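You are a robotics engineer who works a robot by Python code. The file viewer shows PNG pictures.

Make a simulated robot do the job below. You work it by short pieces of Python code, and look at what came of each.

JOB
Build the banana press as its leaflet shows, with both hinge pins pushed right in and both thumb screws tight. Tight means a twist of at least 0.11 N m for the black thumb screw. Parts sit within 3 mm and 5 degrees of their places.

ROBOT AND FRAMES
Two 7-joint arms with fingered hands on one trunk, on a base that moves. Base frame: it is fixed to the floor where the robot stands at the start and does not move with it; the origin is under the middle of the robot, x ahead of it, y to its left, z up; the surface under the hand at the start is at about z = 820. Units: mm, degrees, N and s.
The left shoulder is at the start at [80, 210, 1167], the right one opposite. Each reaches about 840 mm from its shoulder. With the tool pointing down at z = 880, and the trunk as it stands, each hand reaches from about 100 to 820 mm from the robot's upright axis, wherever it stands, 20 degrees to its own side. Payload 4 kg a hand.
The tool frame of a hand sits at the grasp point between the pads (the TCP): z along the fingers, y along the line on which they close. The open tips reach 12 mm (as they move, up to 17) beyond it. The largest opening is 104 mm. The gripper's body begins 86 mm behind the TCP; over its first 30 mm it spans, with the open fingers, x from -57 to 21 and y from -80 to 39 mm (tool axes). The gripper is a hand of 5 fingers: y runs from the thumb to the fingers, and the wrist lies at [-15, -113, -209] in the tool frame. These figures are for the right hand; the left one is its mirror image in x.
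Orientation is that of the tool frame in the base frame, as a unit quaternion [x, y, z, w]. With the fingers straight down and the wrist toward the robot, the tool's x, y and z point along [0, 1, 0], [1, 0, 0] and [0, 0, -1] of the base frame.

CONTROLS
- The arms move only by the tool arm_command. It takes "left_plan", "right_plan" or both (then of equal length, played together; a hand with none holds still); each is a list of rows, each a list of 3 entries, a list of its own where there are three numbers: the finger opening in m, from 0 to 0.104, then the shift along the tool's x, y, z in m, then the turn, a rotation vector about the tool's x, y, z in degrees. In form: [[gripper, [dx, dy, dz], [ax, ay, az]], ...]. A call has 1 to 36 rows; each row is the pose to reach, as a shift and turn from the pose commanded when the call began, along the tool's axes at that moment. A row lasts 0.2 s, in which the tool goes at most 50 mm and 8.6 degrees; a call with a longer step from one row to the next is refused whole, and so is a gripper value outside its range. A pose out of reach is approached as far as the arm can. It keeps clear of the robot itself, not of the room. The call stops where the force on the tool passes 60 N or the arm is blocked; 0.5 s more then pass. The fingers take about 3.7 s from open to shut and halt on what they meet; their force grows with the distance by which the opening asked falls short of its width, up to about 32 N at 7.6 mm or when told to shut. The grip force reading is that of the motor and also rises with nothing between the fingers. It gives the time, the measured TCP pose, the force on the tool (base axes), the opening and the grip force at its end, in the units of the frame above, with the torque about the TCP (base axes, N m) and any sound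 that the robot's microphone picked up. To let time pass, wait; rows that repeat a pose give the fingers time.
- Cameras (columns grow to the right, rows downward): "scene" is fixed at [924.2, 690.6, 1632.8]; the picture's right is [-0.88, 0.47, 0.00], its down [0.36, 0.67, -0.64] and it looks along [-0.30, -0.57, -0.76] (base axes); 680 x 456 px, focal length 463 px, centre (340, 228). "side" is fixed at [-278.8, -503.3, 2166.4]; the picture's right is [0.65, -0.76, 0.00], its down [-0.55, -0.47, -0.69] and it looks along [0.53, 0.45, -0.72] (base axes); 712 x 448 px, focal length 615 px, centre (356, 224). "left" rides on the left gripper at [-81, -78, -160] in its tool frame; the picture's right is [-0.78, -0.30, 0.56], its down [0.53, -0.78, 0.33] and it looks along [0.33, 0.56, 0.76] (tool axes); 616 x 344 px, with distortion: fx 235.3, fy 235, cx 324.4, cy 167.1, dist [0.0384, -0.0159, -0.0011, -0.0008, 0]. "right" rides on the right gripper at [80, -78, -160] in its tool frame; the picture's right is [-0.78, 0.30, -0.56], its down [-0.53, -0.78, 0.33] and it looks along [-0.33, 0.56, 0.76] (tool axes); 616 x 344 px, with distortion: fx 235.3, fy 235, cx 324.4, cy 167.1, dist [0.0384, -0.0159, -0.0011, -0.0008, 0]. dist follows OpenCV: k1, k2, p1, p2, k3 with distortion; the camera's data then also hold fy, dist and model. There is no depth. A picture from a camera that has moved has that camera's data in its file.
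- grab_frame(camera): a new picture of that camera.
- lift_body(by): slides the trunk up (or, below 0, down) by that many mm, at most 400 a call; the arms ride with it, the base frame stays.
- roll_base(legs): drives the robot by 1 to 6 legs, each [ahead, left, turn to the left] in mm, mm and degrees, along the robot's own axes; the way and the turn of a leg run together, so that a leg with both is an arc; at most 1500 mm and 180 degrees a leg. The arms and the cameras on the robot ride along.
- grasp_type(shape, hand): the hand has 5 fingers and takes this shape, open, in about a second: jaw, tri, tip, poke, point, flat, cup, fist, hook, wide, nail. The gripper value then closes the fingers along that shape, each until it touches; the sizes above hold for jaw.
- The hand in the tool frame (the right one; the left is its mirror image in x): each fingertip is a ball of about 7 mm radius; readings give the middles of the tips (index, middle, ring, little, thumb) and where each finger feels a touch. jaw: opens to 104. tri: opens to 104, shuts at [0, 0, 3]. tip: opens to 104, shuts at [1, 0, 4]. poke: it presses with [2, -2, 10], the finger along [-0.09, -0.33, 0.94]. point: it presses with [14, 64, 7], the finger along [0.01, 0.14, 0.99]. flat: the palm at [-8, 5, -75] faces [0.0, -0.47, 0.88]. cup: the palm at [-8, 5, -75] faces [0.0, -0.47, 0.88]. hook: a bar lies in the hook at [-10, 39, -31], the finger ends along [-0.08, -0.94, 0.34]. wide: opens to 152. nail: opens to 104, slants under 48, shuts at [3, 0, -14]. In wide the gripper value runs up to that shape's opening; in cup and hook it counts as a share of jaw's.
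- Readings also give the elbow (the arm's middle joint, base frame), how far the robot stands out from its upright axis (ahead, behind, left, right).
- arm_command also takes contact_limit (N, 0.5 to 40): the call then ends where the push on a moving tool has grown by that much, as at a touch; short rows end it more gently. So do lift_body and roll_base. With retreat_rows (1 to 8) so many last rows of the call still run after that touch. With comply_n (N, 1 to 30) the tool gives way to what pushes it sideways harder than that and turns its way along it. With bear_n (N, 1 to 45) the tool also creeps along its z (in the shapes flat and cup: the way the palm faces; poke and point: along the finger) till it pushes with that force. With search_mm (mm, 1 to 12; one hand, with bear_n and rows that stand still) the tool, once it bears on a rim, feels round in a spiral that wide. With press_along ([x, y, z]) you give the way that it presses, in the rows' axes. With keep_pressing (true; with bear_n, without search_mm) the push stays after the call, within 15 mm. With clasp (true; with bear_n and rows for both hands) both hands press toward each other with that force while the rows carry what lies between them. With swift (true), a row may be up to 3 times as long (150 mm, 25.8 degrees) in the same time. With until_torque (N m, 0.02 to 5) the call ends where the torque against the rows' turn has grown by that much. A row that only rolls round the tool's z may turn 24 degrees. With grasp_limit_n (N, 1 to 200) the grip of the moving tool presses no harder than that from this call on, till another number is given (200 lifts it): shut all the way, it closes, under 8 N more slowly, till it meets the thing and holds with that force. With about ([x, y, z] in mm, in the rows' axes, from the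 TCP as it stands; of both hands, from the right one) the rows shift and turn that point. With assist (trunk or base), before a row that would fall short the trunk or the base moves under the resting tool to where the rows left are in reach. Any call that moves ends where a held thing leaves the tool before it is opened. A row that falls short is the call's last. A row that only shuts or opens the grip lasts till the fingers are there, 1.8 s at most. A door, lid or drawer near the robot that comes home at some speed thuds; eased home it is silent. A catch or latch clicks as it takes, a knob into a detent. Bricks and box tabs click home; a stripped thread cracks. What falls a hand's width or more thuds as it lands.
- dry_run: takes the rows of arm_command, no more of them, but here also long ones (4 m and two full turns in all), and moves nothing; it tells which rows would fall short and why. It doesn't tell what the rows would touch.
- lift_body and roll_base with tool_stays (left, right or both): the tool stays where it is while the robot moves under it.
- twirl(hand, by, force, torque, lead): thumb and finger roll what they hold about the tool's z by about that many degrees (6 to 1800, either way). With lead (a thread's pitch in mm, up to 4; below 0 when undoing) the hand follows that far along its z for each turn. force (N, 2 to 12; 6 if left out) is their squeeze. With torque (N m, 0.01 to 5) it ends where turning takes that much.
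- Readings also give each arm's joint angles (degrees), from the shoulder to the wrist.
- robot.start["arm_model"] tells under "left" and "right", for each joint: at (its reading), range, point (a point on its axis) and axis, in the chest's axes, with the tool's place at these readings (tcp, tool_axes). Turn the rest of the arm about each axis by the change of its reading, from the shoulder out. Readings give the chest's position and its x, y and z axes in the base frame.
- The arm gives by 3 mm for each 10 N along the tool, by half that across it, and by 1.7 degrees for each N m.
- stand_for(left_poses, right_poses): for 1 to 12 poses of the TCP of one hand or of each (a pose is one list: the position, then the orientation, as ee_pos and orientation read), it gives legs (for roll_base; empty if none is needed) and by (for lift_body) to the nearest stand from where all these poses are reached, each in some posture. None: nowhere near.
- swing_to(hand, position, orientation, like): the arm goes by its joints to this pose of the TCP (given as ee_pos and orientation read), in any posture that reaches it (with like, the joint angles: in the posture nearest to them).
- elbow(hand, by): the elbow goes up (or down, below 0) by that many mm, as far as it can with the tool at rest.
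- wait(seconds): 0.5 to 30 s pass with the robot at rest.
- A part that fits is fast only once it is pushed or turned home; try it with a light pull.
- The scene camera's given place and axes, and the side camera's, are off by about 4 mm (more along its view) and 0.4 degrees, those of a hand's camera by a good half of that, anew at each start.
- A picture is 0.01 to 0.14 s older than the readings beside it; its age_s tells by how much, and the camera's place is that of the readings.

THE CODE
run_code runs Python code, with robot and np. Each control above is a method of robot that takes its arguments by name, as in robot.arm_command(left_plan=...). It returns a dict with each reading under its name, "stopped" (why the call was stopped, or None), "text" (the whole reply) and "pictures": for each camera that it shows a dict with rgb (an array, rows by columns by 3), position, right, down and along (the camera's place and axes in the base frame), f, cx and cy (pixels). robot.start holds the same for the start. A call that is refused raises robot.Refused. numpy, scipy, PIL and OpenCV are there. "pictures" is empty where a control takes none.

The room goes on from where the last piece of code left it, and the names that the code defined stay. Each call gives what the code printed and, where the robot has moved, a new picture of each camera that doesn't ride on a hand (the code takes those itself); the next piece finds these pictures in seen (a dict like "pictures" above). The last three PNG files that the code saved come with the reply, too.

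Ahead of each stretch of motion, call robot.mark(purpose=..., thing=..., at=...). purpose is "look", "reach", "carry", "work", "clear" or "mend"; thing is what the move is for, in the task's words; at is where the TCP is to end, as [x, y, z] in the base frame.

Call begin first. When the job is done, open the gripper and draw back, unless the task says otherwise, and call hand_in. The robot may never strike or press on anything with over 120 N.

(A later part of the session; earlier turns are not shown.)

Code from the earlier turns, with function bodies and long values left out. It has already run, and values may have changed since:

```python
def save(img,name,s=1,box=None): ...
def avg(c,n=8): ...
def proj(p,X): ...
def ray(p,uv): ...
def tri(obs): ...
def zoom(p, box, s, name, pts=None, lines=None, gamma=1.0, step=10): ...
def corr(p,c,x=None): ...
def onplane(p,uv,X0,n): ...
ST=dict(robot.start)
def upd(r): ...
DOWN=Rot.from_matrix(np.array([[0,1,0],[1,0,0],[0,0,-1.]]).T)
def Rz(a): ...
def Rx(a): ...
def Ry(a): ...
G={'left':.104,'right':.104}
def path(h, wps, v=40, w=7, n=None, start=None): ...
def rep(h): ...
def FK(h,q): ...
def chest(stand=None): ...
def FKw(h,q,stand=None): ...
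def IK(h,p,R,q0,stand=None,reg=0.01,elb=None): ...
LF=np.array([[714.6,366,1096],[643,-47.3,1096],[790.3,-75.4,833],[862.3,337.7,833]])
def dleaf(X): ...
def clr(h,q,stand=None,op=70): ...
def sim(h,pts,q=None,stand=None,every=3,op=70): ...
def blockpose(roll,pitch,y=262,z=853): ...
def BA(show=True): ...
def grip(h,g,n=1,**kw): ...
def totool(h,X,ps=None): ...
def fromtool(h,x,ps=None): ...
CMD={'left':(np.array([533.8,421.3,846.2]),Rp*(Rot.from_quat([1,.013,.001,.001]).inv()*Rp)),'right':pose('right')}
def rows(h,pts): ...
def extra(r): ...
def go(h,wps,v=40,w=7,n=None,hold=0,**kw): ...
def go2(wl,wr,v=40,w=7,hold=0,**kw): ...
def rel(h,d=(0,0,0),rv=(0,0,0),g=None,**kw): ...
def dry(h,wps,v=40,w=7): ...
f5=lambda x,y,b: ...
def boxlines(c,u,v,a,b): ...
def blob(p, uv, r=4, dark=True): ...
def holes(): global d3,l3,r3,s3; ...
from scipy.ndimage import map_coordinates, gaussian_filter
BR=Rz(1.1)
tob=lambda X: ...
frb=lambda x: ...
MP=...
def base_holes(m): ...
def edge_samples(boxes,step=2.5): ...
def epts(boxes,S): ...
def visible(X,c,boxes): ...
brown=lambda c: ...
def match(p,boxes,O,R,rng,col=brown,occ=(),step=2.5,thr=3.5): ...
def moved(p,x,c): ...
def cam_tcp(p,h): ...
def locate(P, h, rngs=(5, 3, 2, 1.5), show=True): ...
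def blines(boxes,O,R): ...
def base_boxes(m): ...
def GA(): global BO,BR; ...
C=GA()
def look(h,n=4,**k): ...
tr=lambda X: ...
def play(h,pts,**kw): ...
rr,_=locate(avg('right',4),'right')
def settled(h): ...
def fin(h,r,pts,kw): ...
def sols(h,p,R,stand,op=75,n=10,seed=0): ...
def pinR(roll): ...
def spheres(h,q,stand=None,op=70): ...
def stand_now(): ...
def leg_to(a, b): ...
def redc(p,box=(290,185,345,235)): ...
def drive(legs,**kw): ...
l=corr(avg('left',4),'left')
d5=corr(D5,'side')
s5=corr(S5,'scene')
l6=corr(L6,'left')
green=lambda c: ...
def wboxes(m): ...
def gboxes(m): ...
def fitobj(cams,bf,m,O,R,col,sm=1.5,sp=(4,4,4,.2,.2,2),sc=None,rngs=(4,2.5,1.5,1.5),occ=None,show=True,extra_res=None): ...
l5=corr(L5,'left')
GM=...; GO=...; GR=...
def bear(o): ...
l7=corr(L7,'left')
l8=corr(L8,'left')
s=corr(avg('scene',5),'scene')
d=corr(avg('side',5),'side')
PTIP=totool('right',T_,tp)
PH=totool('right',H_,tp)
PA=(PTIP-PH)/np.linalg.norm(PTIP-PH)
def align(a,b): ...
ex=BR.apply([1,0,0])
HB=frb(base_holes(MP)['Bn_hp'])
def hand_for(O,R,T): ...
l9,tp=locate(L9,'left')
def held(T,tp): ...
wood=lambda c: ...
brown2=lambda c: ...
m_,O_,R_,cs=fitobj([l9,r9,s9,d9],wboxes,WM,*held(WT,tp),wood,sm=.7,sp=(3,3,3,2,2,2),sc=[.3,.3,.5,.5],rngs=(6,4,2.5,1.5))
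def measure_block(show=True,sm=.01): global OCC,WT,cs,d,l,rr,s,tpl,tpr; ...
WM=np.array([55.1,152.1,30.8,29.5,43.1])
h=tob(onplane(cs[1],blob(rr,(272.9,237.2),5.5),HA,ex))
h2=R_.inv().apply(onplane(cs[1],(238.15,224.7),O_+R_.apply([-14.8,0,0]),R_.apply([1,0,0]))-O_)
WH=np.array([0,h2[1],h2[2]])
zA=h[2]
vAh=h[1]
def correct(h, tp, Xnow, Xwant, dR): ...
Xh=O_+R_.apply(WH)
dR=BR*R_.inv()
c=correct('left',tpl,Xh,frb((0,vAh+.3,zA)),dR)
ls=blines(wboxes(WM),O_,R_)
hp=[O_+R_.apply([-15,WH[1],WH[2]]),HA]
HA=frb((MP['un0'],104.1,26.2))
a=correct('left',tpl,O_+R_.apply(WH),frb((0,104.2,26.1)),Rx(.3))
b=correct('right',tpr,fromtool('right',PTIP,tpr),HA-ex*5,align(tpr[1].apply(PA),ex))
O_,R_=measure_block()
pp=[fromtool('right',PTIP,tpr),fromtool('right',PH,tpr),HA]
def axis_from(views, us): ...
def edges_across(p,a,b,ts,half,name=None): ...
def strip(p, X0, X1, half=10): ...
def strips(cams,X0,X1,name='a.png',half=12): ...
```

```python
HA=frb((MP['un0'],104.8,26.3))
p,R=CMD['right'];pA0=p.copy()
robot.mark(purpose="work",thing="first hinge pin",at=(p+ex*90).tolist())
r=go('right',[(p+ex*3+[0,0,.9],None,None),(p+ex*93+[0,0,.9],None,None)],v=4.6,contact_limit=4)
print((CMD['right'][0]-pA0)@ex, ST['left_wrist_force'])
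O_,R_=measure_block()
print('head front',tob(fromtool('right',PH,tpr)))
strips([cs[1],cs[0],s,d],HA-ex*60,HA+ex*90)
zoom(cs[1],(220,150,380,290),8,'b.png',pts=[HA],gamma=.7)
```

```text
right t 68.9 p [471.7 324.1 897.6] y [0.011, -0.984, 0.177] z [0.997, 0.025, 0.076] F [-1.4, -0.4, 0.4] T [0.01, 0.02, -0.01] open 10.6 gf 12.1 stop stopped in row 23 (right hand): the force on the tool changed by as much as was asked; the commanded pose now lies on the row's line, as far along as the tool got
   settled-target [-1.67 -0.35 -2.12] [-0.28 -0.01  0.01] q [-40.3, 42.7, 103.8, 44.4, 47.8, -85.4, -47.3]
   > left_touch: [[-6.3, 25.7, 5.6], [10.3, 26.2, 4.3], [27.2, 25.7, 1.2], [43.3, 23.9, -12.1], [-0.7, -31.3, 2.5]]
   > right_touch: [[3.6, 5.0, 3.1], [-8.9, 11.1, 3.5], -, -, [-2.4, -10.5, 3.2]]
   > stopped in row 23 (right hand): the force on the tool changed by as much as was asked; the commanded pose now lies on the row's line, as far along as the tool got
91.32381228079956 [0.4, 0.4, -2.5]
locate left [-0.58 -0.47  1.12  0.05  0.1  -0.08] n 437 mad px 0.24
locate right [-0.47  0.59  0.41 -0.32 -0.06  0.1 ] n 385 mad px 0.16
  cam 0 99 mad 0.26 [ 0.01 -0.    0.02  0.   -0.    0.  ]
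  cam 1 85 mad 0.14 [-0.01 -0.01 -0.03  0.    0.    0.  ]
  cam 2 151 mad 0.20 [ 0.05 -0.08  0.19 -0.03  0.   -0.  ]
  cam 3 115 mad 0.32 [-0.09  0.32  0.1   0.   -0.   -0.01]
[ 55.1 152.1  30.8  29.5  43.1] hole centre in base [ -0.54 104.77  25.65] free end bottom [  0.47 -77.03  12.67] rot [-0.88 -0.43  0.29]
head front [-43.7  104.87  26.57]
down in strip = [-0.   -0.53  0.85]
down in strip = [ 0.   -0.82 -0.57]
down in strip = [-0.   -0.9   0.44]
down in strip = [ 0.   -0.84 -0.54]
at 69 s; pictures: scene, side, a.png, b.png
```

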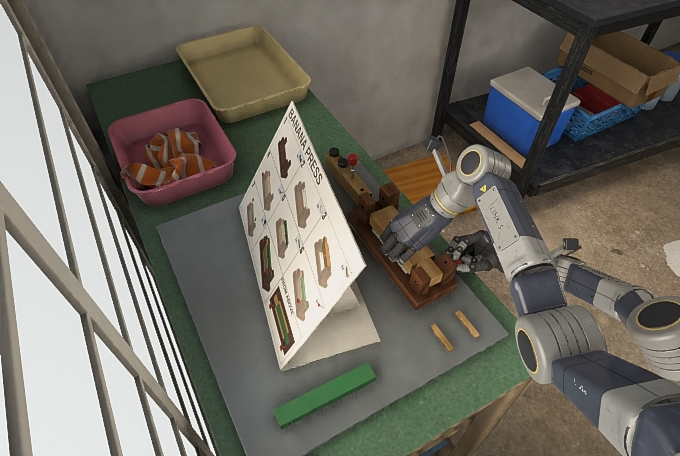

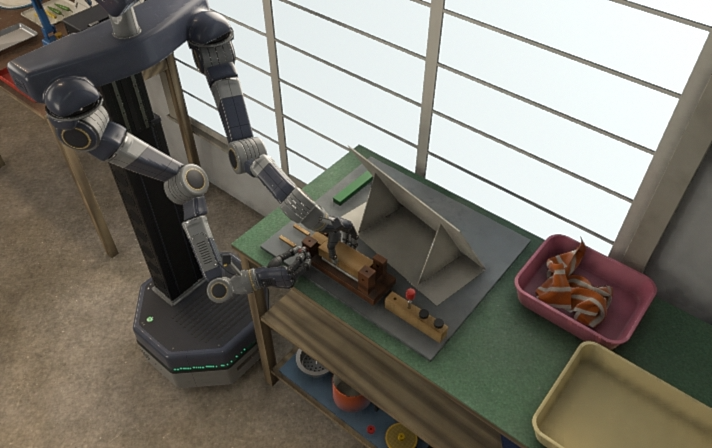

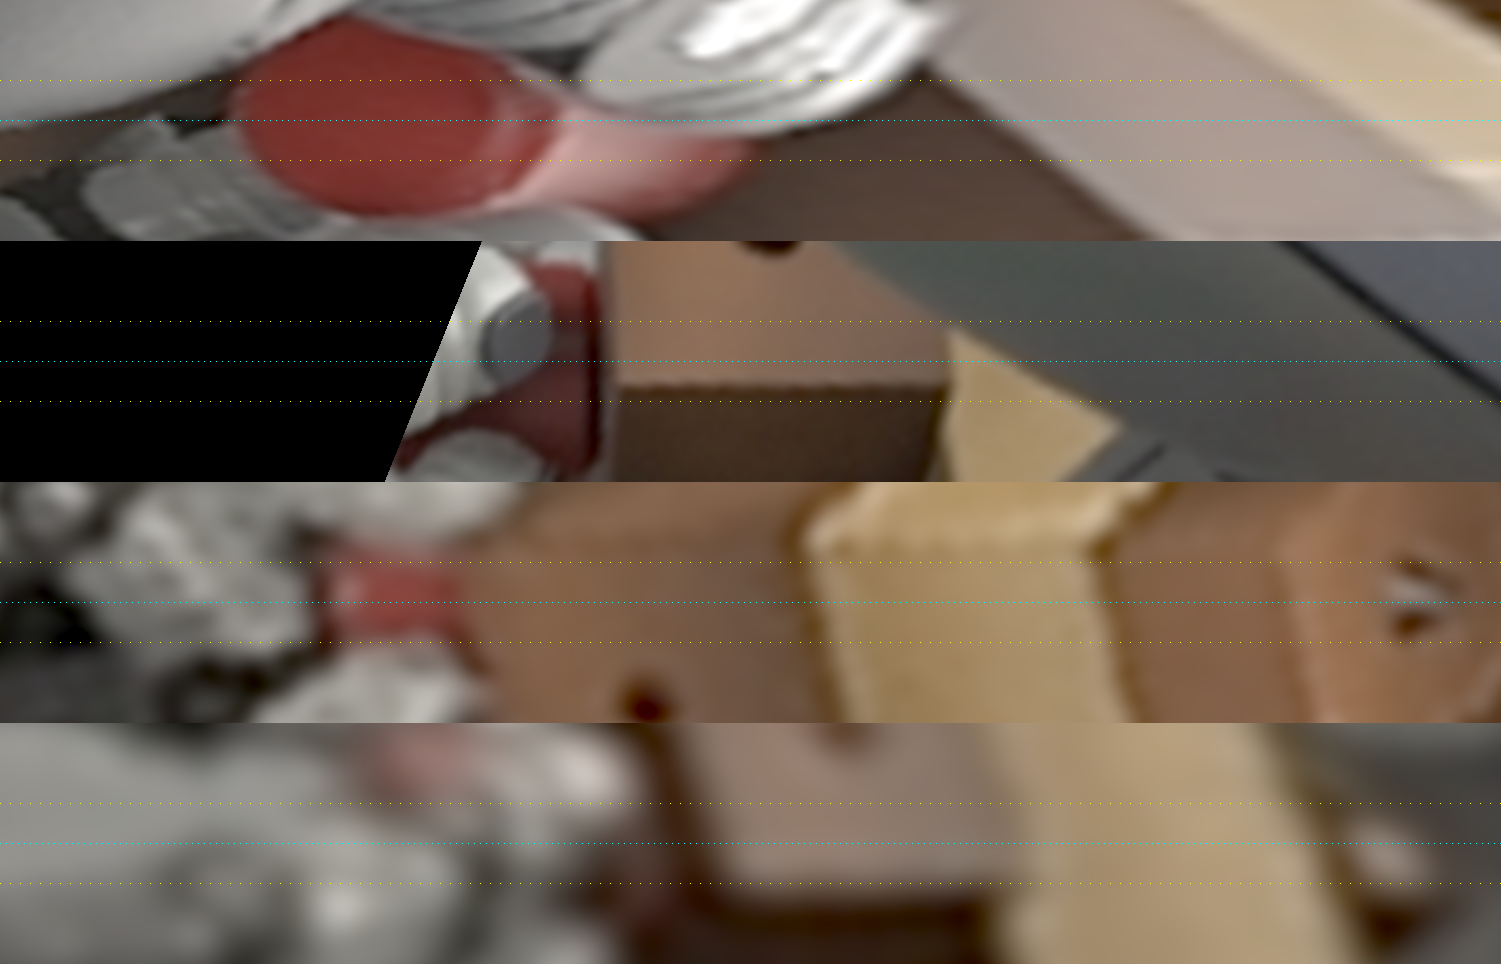

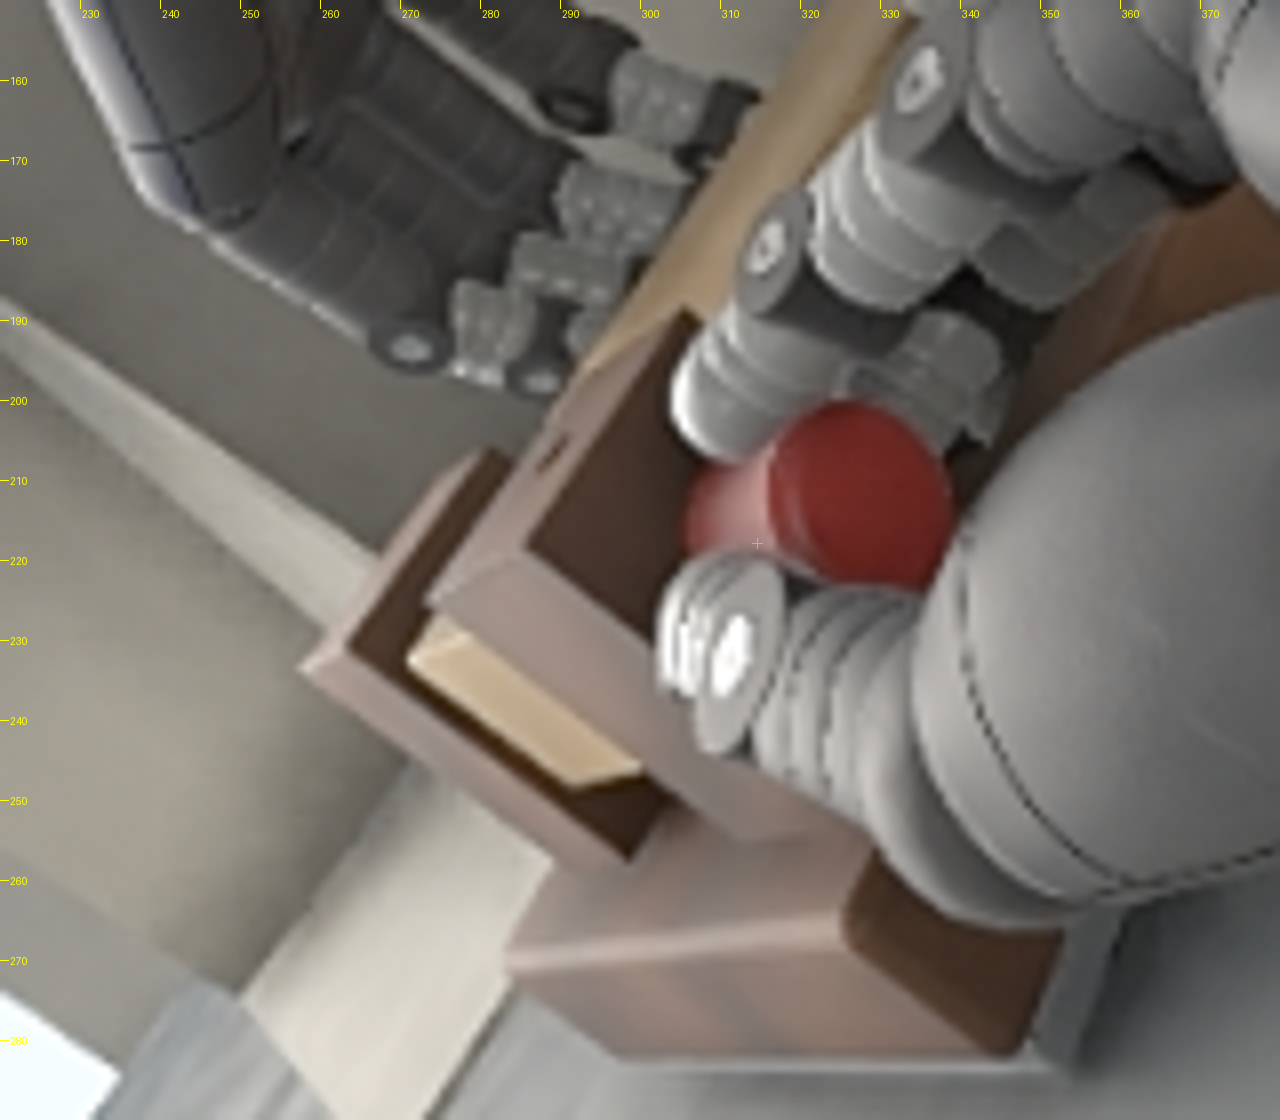

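```python
GM,GO,GR,cg=fitobj([s5,d5,l5,l6,C['L1'],l7,l8,l9],gboxes,GM,GO,GR,green,sc=[1,1,1,1,.5,1.5,1.5,1],rngs=(3,2,1.5))
print(GM,GO,np.degrees(GR.as_rotvec()))
def face(p,O,R,x,ys,zs,g=.6):
    Y,Z=np.meshgrid(np.arange(*ys,.05),np.arange(*zs,.05)[::-1]);X=O+R.apply(np.c_[np.full(Y.size,x),Y.ravel(),Z.ravel()])
    uv=proj(p,X).reshape(*Y.shape,2)-.5
    im=np.stack([map_coordinates(p['rgb'][...,c].astype(float),[uv[...,1],uv[...,0]],order=3) for c in range(3)],-1)
    im=(255*(np.clip(im,0,255)/255)**g).astype(np.uint8);im[::100,::5]=(255,255,0);im[::5,::100]=(255,255,0);return im
save(np.vstack([face(cg[5],GO,GR,-14.9,(-5,40),(-5,25),.45),face(cg[6],GO,GR,-14.9,(-5,40),(-5,25),.45)]),'a.png')
for stand in[(60,480,-60,1250),(90,450,-70,1250),(90,380,-60,1250)]:
  print(stand)
  for roll,pitch in [(15,10),(30,10)]:
    Rl=Rz(-90)*Ry(pitch)*Rx(roll)*DOWN
    print('  place',roll);sols('left',np.array([537,205,920.]),Rz(-90)*Rl,stand,50)
  print('  pick');sols('right',np.array([528,-2,934.]),Rz(-20)*DOWN,stand,30,n=5)
  print('  ins');sols('right',np.array([380,124,918.]),pinR(80),stand,30,n=5)
```

```text
cam 0 134 mad 0.09 [ 0.6  -0.37 -0.01  0.02 -0.02 -0.02]
  cam 1 105 mad 0.13 [-0.25 -0.49 -0.53 -0.02  0.01 -0.02]
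  cam 2 101 mad 0.09 [-0.3   0.22 -0.41  0.    0.02 -0.03]
  cam 3 82 mad 0.15 [ 0.17 -1.17  0.23  0.01 -0.02 -0.05]
  cam 4 41 mad 0.11 [-0.   -0.1   0.02  0.   -0.    0.  ]
  cam 5 23 mad 0.20 [-0.9   0.5   0.04  0.02 -0.    0.02]
  cam 6 2 mad 0.02 [-0.   -0.08 -0.07  0.    0.   -0.  ]
  cam 7 118 mad 0.37 [ 0.17  2.04  0.68 -0.07  0.01  0.1 ]
[ 29.74 181.02  19.09] [902.2  417.58 831.66] [ 0.05 -0.04 89.41]
(60, 480, -60, 1250)
  place 15
     (1012, [41, 41, -33, 78, 55, -115, -119], 'wrist', 40, 147)
     (1028, [49, 45, -47, 78, 65, -109, -116], 'wrist', 40, 147)
     (1138, [61, 68, -86, 78, 98, -84, -112], 'wrist', 40, 147)
     (1234, [-17, 86, 108, 78, -78, -100, 172], 'wrist', 40, 147)
  place 30
     (984, [38, 31, -16, 84, 51, -115, -135], 'wrist', 38, 153)
     (1005, [57, 38, -46, 84, 68, -104, -128], 'wrist', 38, 153)
     (1158, [-18, 72, 96, 84, -51, -115, 162], 'wrist', 38, 153)
     (1188, [-17, 77, 102, 84, -59, -110, 159], 'wrist', 38, 153)
  pick
     (1125, [-29, 69, -6, 20, 13, -53, -11], 'palm', 108, 163)
     (1130, [-26, 70, -23, 20, 26, -52, -8], 'palm', 108, 163)
     (1149, [-22, 73, -51, 20, 49, -49, -3], 'palm', 108, 163)
     (1150, [-22, 73, -52, 20, 50, -49, -2], 'palm', 108, 163)
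     (1233, [-39, 85, 122, 20, 78, 40, 151], 'palm', 108, 163)
  ins
     (950, [-45, -2, 2, 75, 40, 29, 43], 'fing', 318, 330)
     (951, [15, -4, -54, 75, -149, -27, -131], 'fing', 318, 330)
     (951, [18, -4, -56, 75, 30, 27, 50], 'fing', 318, 330)
     (957, [44, -12, -72, 75, 3, 25, 68], 'fing', 318, 330)
     (965, [52, -17, -71, 75, 162, -25, -98], 'fing', 318, 330)
(90, 450, -70, 1250)
  place 15
     (1001, [74, 36, -54, 95, 65, -115, -114], 'wrist', 40, 147)
     (1002, [74, 36, -54, 95, 65, -115, -114], 'wrist', 40, 147)
     (1029, [81, 44, -67, 95, 74, -107, -111], 'wrist', 40, 147)
     (1167, [-14, 73, 98, 95, -67, -114, 162], 'wrist', 40, 147)
  place 30
     (974, [78, 26, -45, 99, 63, -115, -131], 'wrist', 38, 153)
     (974, [79, 26, -45, 99, 63, -115, -131], 'wrist', 38, 153)
     (1025, [-85, -42, 105, 99, 81, -97, -125], 'wrist', 38, 153)
     (1227, [92, 84, -112, 99, 121, -56, -132], 'wrist', 38, 153)
  pick
     (1121, [-38, 68, -13, 23, 17, -54, -9], 'palm', 108, 163)
     (1123, [-37, 68, -19, 23, 22, -53, -8], 'palm', 108, 163)
     (1143, [-32, 72, -49, 23, 47, -50, -2], 'palm', 108, 163)
     (1143, [-32, 72, -48, 23, 46, -50, -2], 'palm', 108, 163)
     (1214, [-52, 82, 105, 23, 97, 43, 150], 'palm', 108, 163)
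  ins
     (951, [-42, -3, -11, 76, 39, 29, 44], 'fing', 318, 330)
     (951, [-8, -4, -42, 76, -146, -28, -133], 'fing', 318, 330)
     (952, [11, -5, -58, 76, 27, 27, 51], 'fing', 318, 330)
     (958, [33, -12, -70, 76, 2, 25, 68], 'fing', 318, 330)
     (965, [40, -18, -70, 76, 163, -26, -99], 'fing', 318, 330)
(90, 380, -60, 1250)
  place 15
     (1005, [74, 37, -61, 98, 68, -115, -115], 'wrist', 40, 147)
     (1008, [75, 38, -62, 98, 69, -114, -115], 'wrist', 40, 147)
     (1162, [-21, 72, 98, 98, -68, -115, 155], 'wrist', 40, 147)
     (1171, [82, 74, -99, 98, 103, -78, -113], 'wrist', 40, 147)
  place 30
     (978, [81, 27, -55, 101, 67, -115, -132], 'wrist', 38, 153)
     (997, [-92, -34, 113, 101, 74, -108, -129], 'wrist', 38, 153)
     (1185, [-14, 76, 106, 101, -67, -115, 137], 'wrist', 38, 153)
     (1232, [88, 85, -113, 101, 121, -57, -136], 'wrist', 38, 153)
  pick
     (1047, [-32, 51, -14, 55, 9, -68, 4], 'palm', 108, 163)
     (1051, [-28, 52, -22, 55, 14, -67, 7], 'palm', 108, 163)
     (1087, [-17, 59, -52, 55, 32, -63, 20], 'palm', 108, 163)
     (1092, [-16, 60, -55, 55, 34, -62, 21], 'palm', 108, 163)
     (1307, [-57, 98, 137, 55, 82, 28, 134], 'palm', 108, 163)
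  ins
     (959, [-27, -12, -30, 81, 51, 41, 29], 'fing', 318, 330)
     (962, [-12, -14, -40, 81, -137, -38, -147], 'fing', 318, 330)
     (982, [19, -25, -52, 81, 7, 32, 56], 'fing', 318, 330)
     (1000, [30, -32, -52, 81, 163, -33, -108], 'fing', 318, 330)
at 69 s; pictures: a.png
```

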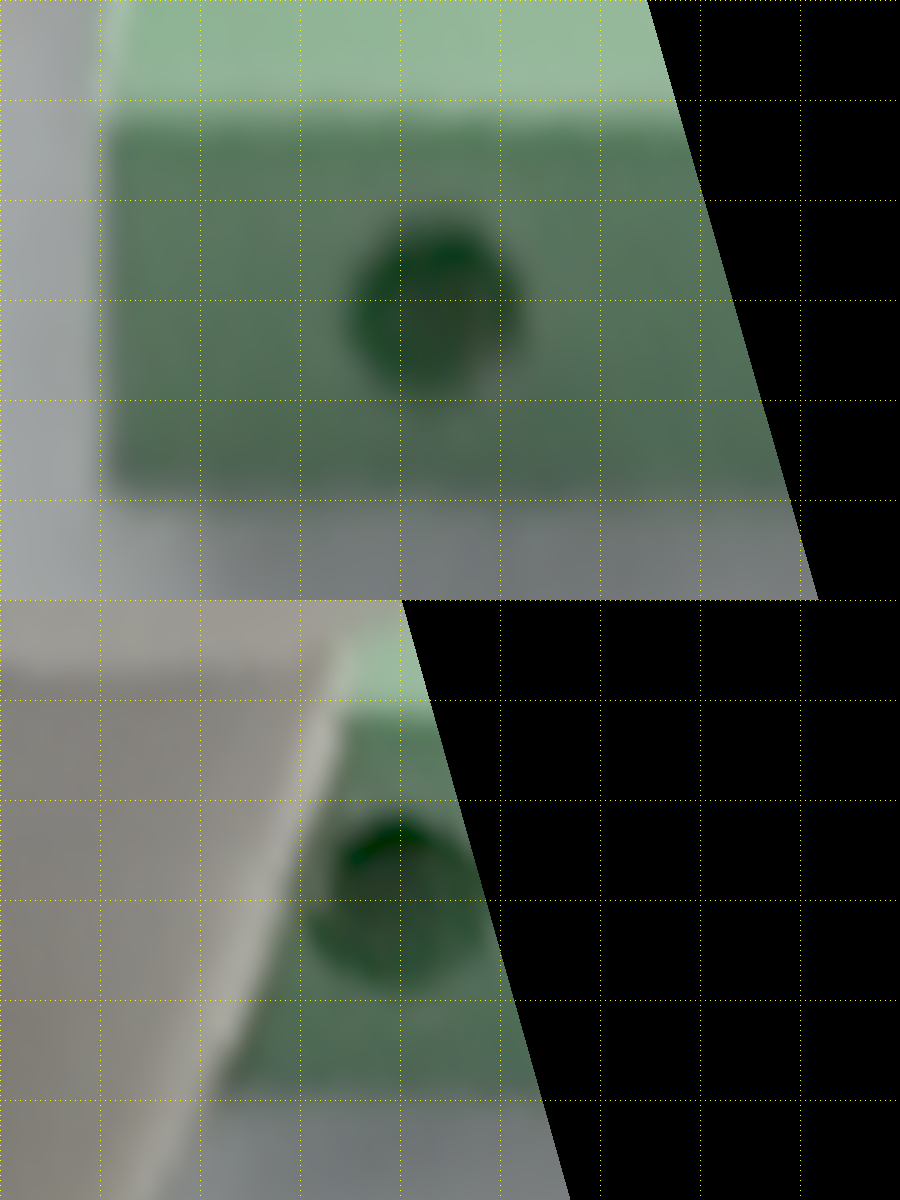

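```python
GH=np.array([0,16.4,9.5])
Rg=Rz(-90.6-2)*Ry(9)*DOWN
pgl=GO+GR.apply([0,95,17.3]);print(pgl)
pL,RL=CMD['left'];pR,RR=CMD['right']
wl=[(pL+[0,8,55],None,.074),([565,340,975],Rz(-30)*Ry(8)*Rx(-9)*DOWN,.064),([670,450,945],Rz(-70)*Ry(9)*DOWN,.052),([780,440,900],Rg,.048),(pgl+[0,2,30],Rg,.048)]
G0=dict(G);G['left']=.074
dry('left',wl+[(pgl,Rg,.046)])
q_=sim('left',path('left',wl+[(pgl,Rg,.046)],start=CMD['left']),every=2,op=50);print(clr('left',q_,op=48))
G.update(G0)
```

```text
[807.21 418.54 848.97]
every row is in reach
left fingertips at the last pose, as now bent (base frame): [[799.0, 392.0, 842.0], [816.0, 390.0, 842.0], [832.0, 389.0, 846.0], [848.0, 388.0, 858.0], [807.0, 455.0, 853.0]]
0 [539. 230. 914.] q [-25.  56.  10.  42. -41. -94. 109.] err 0.0 elb [ 534.  579. 1064.] palm 142
2 [539. 242. 959.] q [-28.  57.  16.  51. -47. -99. 102.] err 0.0 elb [ 518.  584. 1068.] palm 121
4 [547. 282. 970.] q [ -31.   48.   18.   70.  -46. -102.   84.] err 0.0 elb [ 520.  615. 1036.] palm 111
6 [561. 331. 975.] q [ -34.   40.   21.   88.  -42. -104.   63.] err 0.0 elb [ 530.  649. 1007.] palm 97
8 [580. 371. 973.] q [ -33.   33.   23.  100.  -36. -106.   47.] err 0.0 elb [547. 674. 987.] palm 82
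10 [608. 413. 965.] q [ -33.   26.   27.  110.  -30. -107.   31.] err 0.0 elb [565. 702. 971.] palm 75
12 [644. 443. 954.] q [ -28.   19.   30.  117.  -21. -105.   15.] err 0.0 elb [587. 727. 960.] palm 71
14 [688. 450. 939.] q [ -20.   16.   34.  117.   -9. -102.   -5.] err 0.0 elb [599. 733. 957.] palm 56
16 [753. 444. 914.] q [ -7.  20.  40. 108.   3. -99. -33.] err 0.0 elb [611. 710. 962.] palm 37
18 [807. 421. 880.] q [  0.  26.  43.  94.   3. -93. -46.] err 0.0 elb [621. 676. 973.] fing 12
20 [807. 419. 849.] q [ -2.  24.  46.  90.   3. -88. -47.] err 0.0 elb [617. 686. 969.] fing 13
{'upper': 308, 'elbow': 298, 'fore': 119, 'wrist': 109, 'cuff': 48, 'palm': 15, 'cam': 88, 'thumb': 78, 'fing': 14}
at 69 s; pictures: scene, side
```

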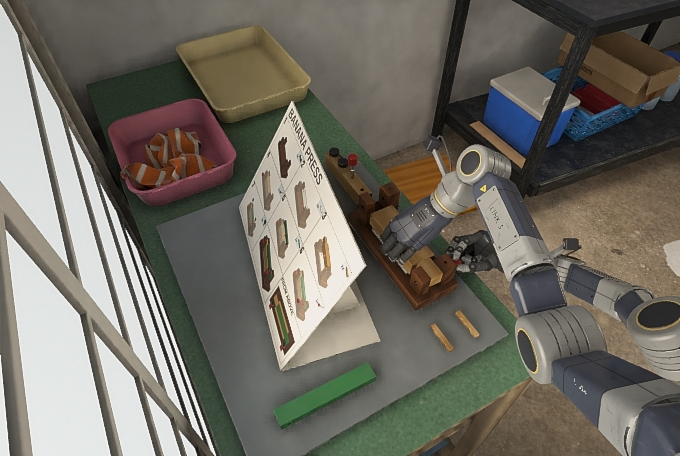

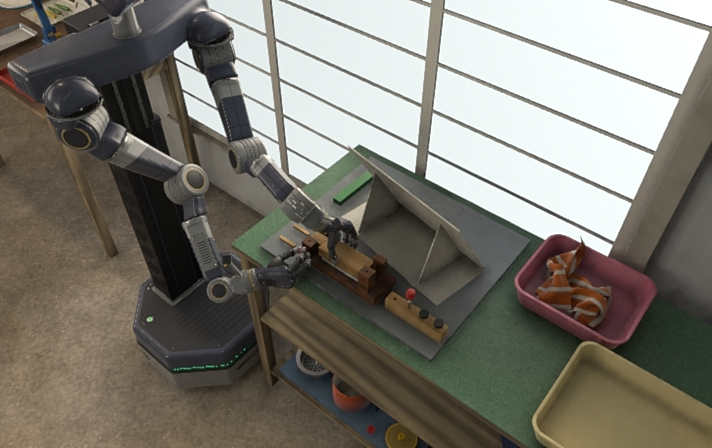

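```python
def play2(a,b,**kw):
    n=max(len(a),len(b));a=a+[a[-1]]*(n-len(a));b=b+[b[-1]]*(n-len(b))
    r=upd(robot.arm_command(left_plan=rows('left',a),right_plan=rows('right',b),**kw));fin('left',r,a,kw);fin('right',r,b,kw);extra(r);return r
robot.mark(purpose="clear",thing="wooden press block and first hinge pin",at=(pR-ex*40).tolist())
RL2=Rx(1.4)*RL
a=[(pL-[0,0,1.3],Rx(.7)*RL,0),(pL-[0,0,2.4],RL2,0)]+[(pL-[0,0,2.4],RL2,.072)]*5
b=[(pR-ex*.5,RR,.036)]*6+[(pR-ex*8,RR,.038)]
r=play2(a,b)
wl=[(pL+[0,6,55],None,.074),([565,340,975],Rz(-30)*Ry(8)*Rx(-9)*DOWN,.062),([670,455,945],Rz(-70)*Ry(9)*DOWN,.048),([775,448,900],Rg,.045),(pgl+[-3,8,28],Rg,.045)]
wr=[(pR-ex*50+[0,0,3],None,.04),([385,320,950],None,.045)]
robot.mark(purpose="reach",thing="green lever",at=pgl.tolist())
r=play2(path('left',wl,start=CMD['left']),path('right',wr,v=25,start=CMD['right']))
print(clr('left',ST['left_joint angles'],op=45),ST['left_fingertips'])
l=corr(avg('left',5),'left');s=corr(avg('scene',5),'scene');d=corr(avg('side',5),'side');rr,tpr=locate(avg('right',5),'right')
_,O_,R_,_=fitobj([l],gboxes,GM,GO,GR,green,sm=.01,sp=(3,3,3,.3,.3,1));print(O_+R_.apply([0,95,15])-GO-GR.apply([0,95,15]),np.degrees(R_.as_rotvec()))
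zoom(l,(0,0,616,344),2.5,'a.png',lines=blines(gboxes(GM),GO,GR)+[(LF[0],LF[3])],gamma=.8,step=20)
zoom(rr,(100,100,400,344),5,'b.png',gamma=.7,step=20)
```

```text
left t 71.5 p [539.7 228.5 899.3] y [0.994, 0.0, -0.108] z [-0.105, -0.228, -0.968] F [1.2, 0.0, -0.6] T [0.04, 0.0, 0.01] open 73.3 gf 0.1 stop None
   settled-target [-0.29  0.81 -0.14] [-0.18 -0.16  0.22] q [-24.6, 55.9, 9.9, 39.7, -41.4, -93.3, 110.1]
right t 71.5 p [464.6 324.3 898.7] y [0.012, -0.984, 0.177] z [0.997, 0.025, 0.074] F [0.7, 0.7, -0.8] T [0.01, 0.02, 0.01] open 36.5 gf 0.0 stop None
   settled-target [-0.17  2.19 -2.09] [-0.28  0.05  0.07] q [-39.6, 42.4, 103.5, 44.8, 47.7, -86.2, -46.7]
left t 76.4 p [802.  427.7 878.3] y [-0.038, -0.987, -0.154] z [0.007, 0.153, -0.988] F [0.7, 0.4, 0.5] T [-0.02, 0.0, -0.01] open 45.4 gf 0.0 stop None
   settled-target [-2.02  3.21 -0.65] [-0.23 -0.05  0.33] q [14.4, 19.4, 22.3, 96.8, 10.3, -92.5, -37.2]
right t 76.4 p [383.8 318.7 949.8] y [0.012, -0.985, 0.174] z [0.997, 0.025, 0.074] F [-0.2, -0.6, -0.1] T [-0.01, -0.03, 0.03] open 42.5 gf 0.1 stop None
   settled-target [-1.81  0.33 -2.54] [-0.06  0.12  0.02] q [-34.2, 43.4, 99.3, 57.8, 46.8, -96.2, -33.8]
{'upper': 326, 'elbow': 316, 'fore': 133, 'wrist': 123, 'cuff': 61, 'palm': 24, 'cam': 98, 'thumb': 89, 'fing': 22} [[-6.3, 29.3, 3.7], [11.0, 29.7, 3.7], [27.1, 29.5, 0.7], [41.7, 32.5, -12.6], [0.2, -31.2, 3.0]]
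locate right [ 0.5  -0.88 -0.15 -0.49 -0.27  0.16] n 198 mad px 0.25
  cam 0 79 mad 0.11 [ 0. -0. -0. -0. -0.  0.]
[-0.29  0.94  1.08] [ 0.07 -0.05 89.25]
at 76 s; pictures: scene, side, a.png, b.png
```

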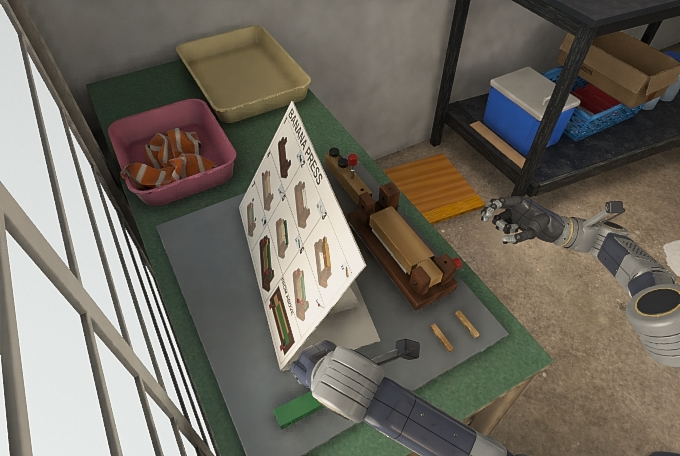

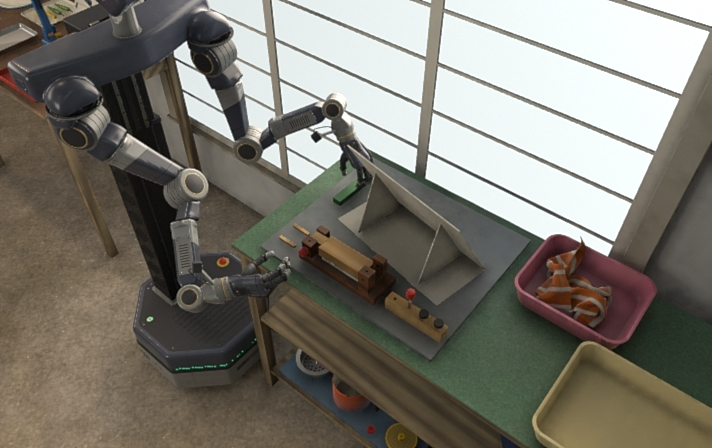

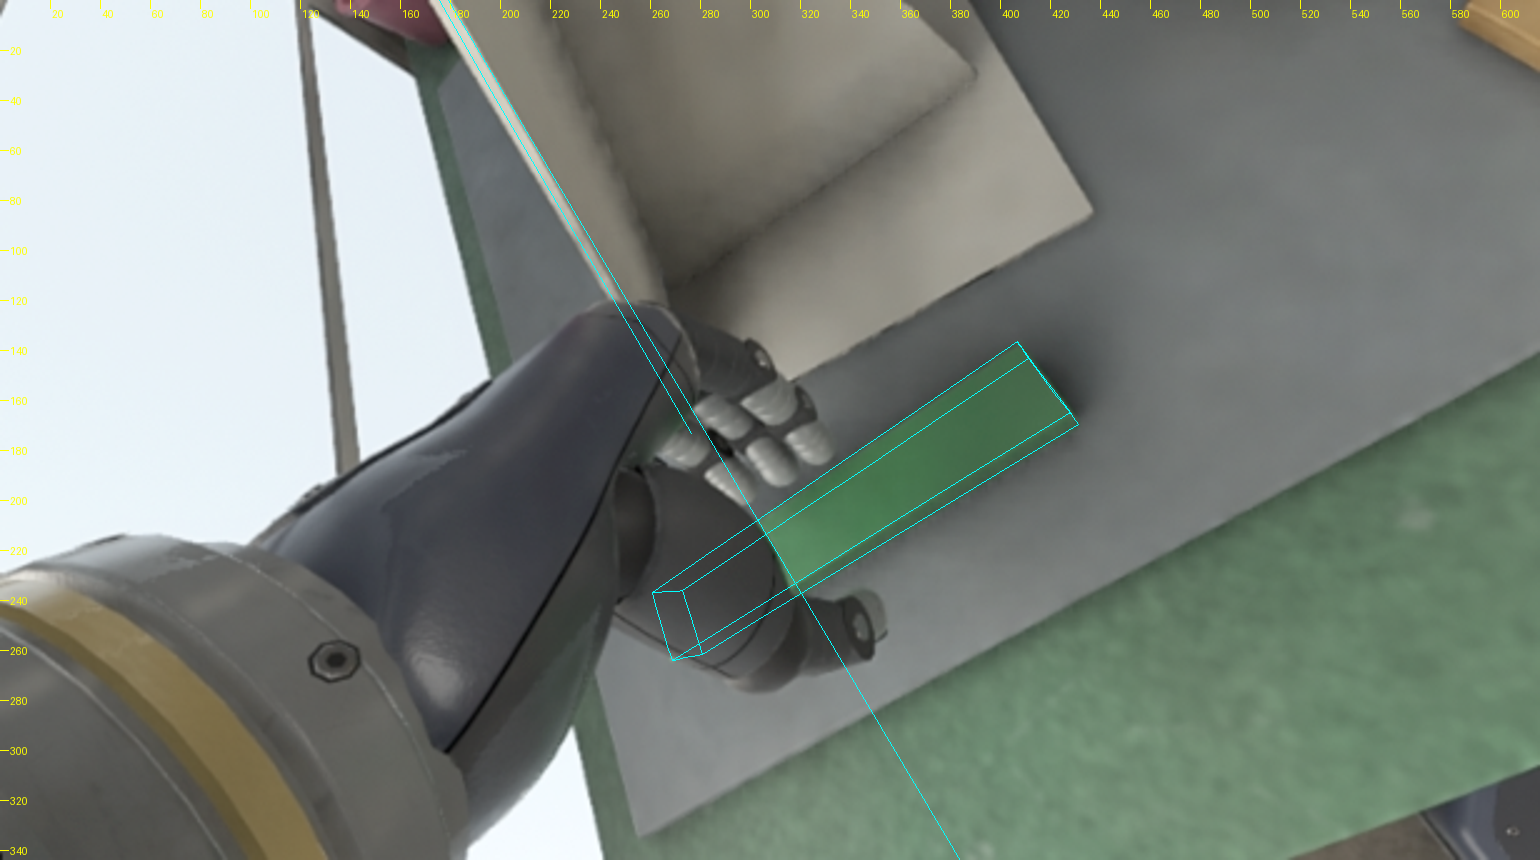

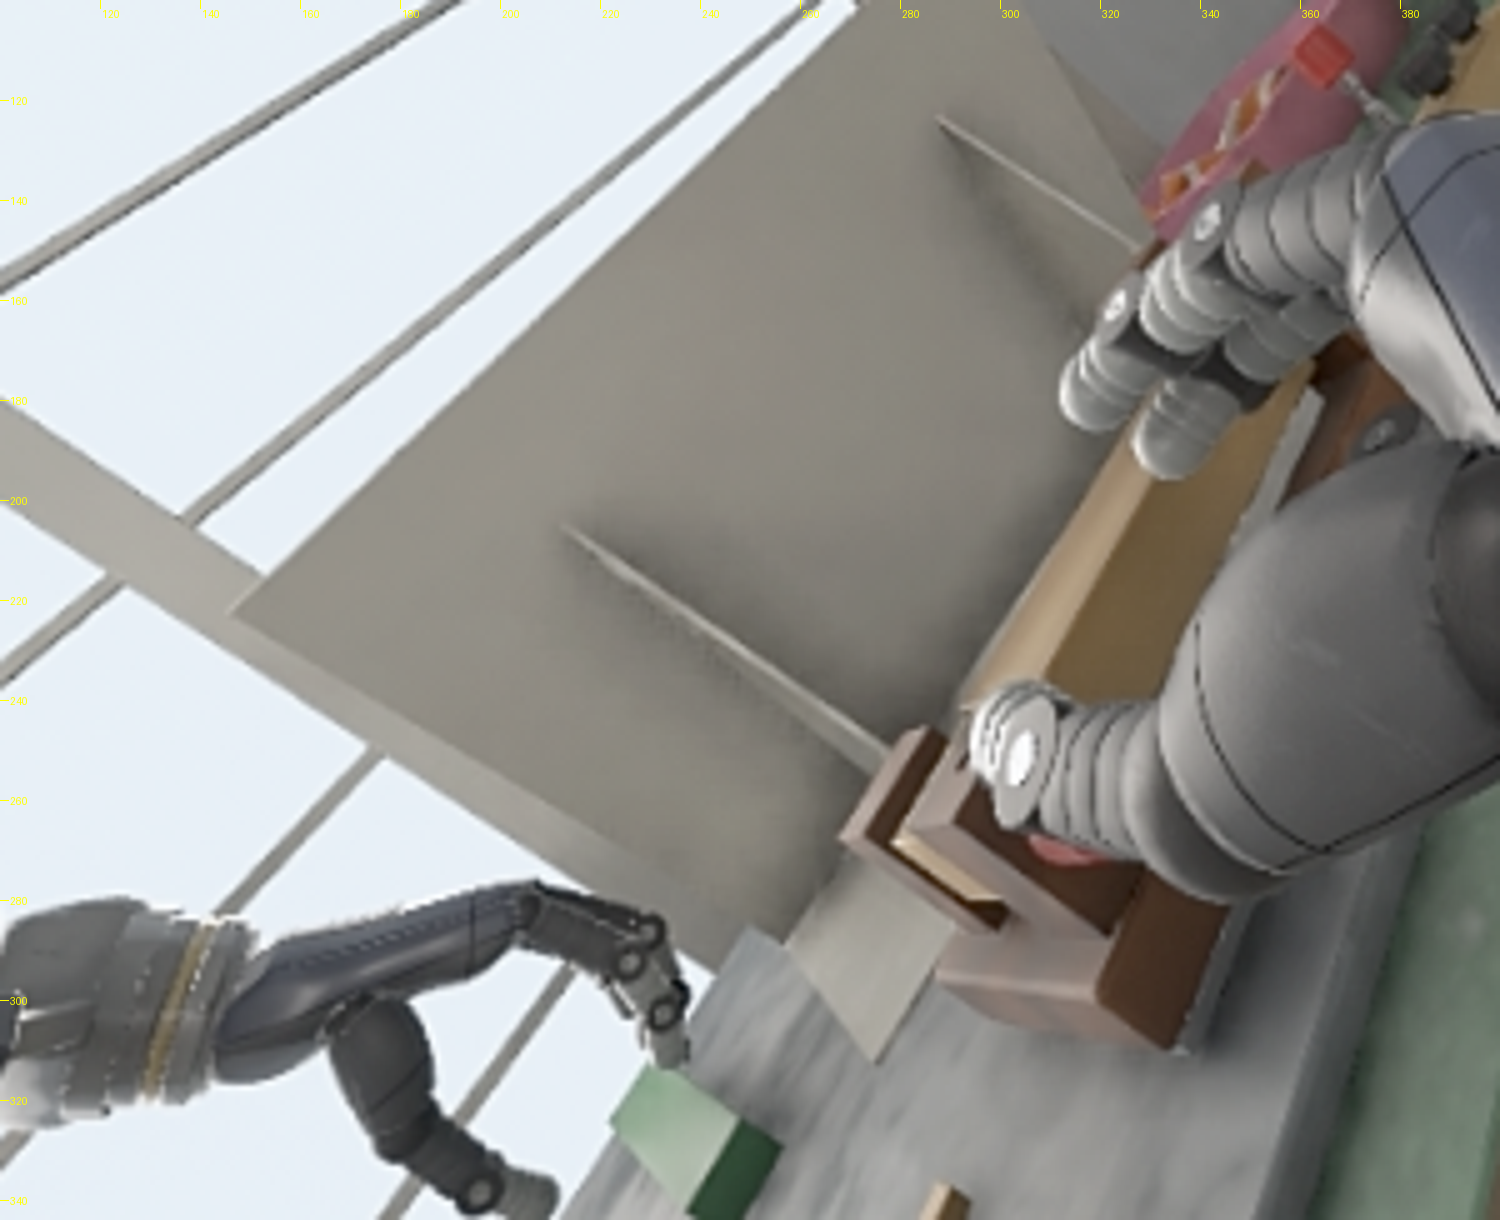

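```python
for uv in[(230,283),(205,276)]: X=onplane(rr,uv,[813,0,0],[1,0,0]);print(X,totool('left',X,settled('left')),dleaf(X+[0,-10,-29]),dleaf(X+[20,-10,-29]))
ok=all(dleaf(onplane(rr,uv,[813,0,0],[1,0,0])+[k,-10,-29])[0]>8 for uv in[(230,283),(205,276)] for k in(-15,0,15,30))
print(ok)
if ok:
    pt=pgl+[0,-2,0.8]
    r=go('left',[(pt+[0,1,14],Rg,.044),(pt,Rg,.042)],v=14)
    print(ST['left_fingertips'])
    r=play('left',[(pt-[0,0,.6],Rg,.0),(pt-[0,0,1.3],Rg,.0),(pt-[0,0,1.3],Rg,.0),(pt-[0,0,1.3],Rg,.0)],grasp_limit_n=14)
    print(ST['left_fingertips'])
    l=corr(avg('left',5),'left');s=corr(avg('scene',5),'scene');d=corr(avg('side',5),'side');rr,tpr=locate(avg('right',5),'right')
    _,O_,R_,cs=fitobj([l,s,d,rr],gboxes,GM,GO,GR,green,sm=.01,sp=(3,3,3,3,1,3),sc=[.01,1,1,1],rngs=(6,4,2.5,1.5));print(O_+R_.apply([0,95,10])-GO-GR.apply([0,95,10]),np.degrees((GR.inv()*R_).as_rotvec()))
    tp=settled('left');GT=(totool('left',O_,tp),tp[1].inv()*R_)
    zoom(l,(220,100,480,300),5,'a.png',lines=blines(gboxes(GM),O_,R_),gamma=.8,step=20)
    zoom(rr,(160,250,300,344),9,'b.png',gamma=.7,step=20)
```

```text
[813.   364.64 906.12] [ 13.41  59.33 -39.3 ] [25.1] [11.74]
[813.   378.96 957.27] [ 12.9   37.39 -87.67] [19.8] [28.28]
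True
left t 77.8 p [805.7 419.1 852.4] y [-0.038, -0.987, -0.154] z [0.007, 0.153, -0.988] F [0.1, 0.0, -0.2] T [0.01, 0.01, 0.05] open 42.4 gf 0.0 stop None
   settled-target [-1.51  3.32 -0.21] [-0.14  0.01  0.52] q [14.4, 18.8, 22.2, 92.1, 10.6, -87.3, -38.2]
[[-6.3, 29.3, 3.7], [11.3, 28.1, 4.3], [27.4, 28.9, 0.9], [42.2, 31.0, -12.4], [0.4, -29.1, 3.3]]
left t 79.6 p [807.1 418.8 851.3] y [-0.04, -0.988, -0.15] z [0.007, 0.149, -0.989] F [-0.1, -1.3, 1.5] T [-0.05, -0.02, -0.01] open 23.4 gf 14.0 stop None
   settled-target [-1.16  3.8   3.13] [-0.35 -0.1   0.43] q [14.4, 18.8, 22.2, 92.0, 10.6, -87.1, -38.2]
   > left_mean force: [-0.02, -0.28, 1.6]
   > left_touch: [[-6.7, 15.2, 5.2], [11.5, 13.9, 4.8], [27.2, 12.4, 0.7], -, [-1.4, -16.2, 1.7]]
   > right_mean force: [0.04, -0.17, 0.4]
[[-6.1, 20.2, 4.2], [11.4, 19.4, 3.7], [27.6, 18.2, 1.0], [42.0, 15.9, -12.5], [-1.4, -21.3, 2.7]]
locate right [-8.8  -4.33 -3.64  0.21 -3.38  2.43] n 204 mad px 0.34
  cam 0 84 mad 0.17 [-0. -0. -0.  0. -0.  0.]
  cam 1 60 mad 0.16 [ 0.82 -0.22  0.06  0.01 -0.01  0.01]
  cam 2 73 mad 0.21 [ 0.05  0.22  0.22 -0.01  0.03 -0.03]
  cam 3 4 mad 0.41 [-0.02  0.59  0.1  -0.    0.   -0.01]
[-0.14  1.57  1.31] [ 0.09 -0.88  2.16]
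at 80 s; pictures: scene, side, a.png, b.png
```

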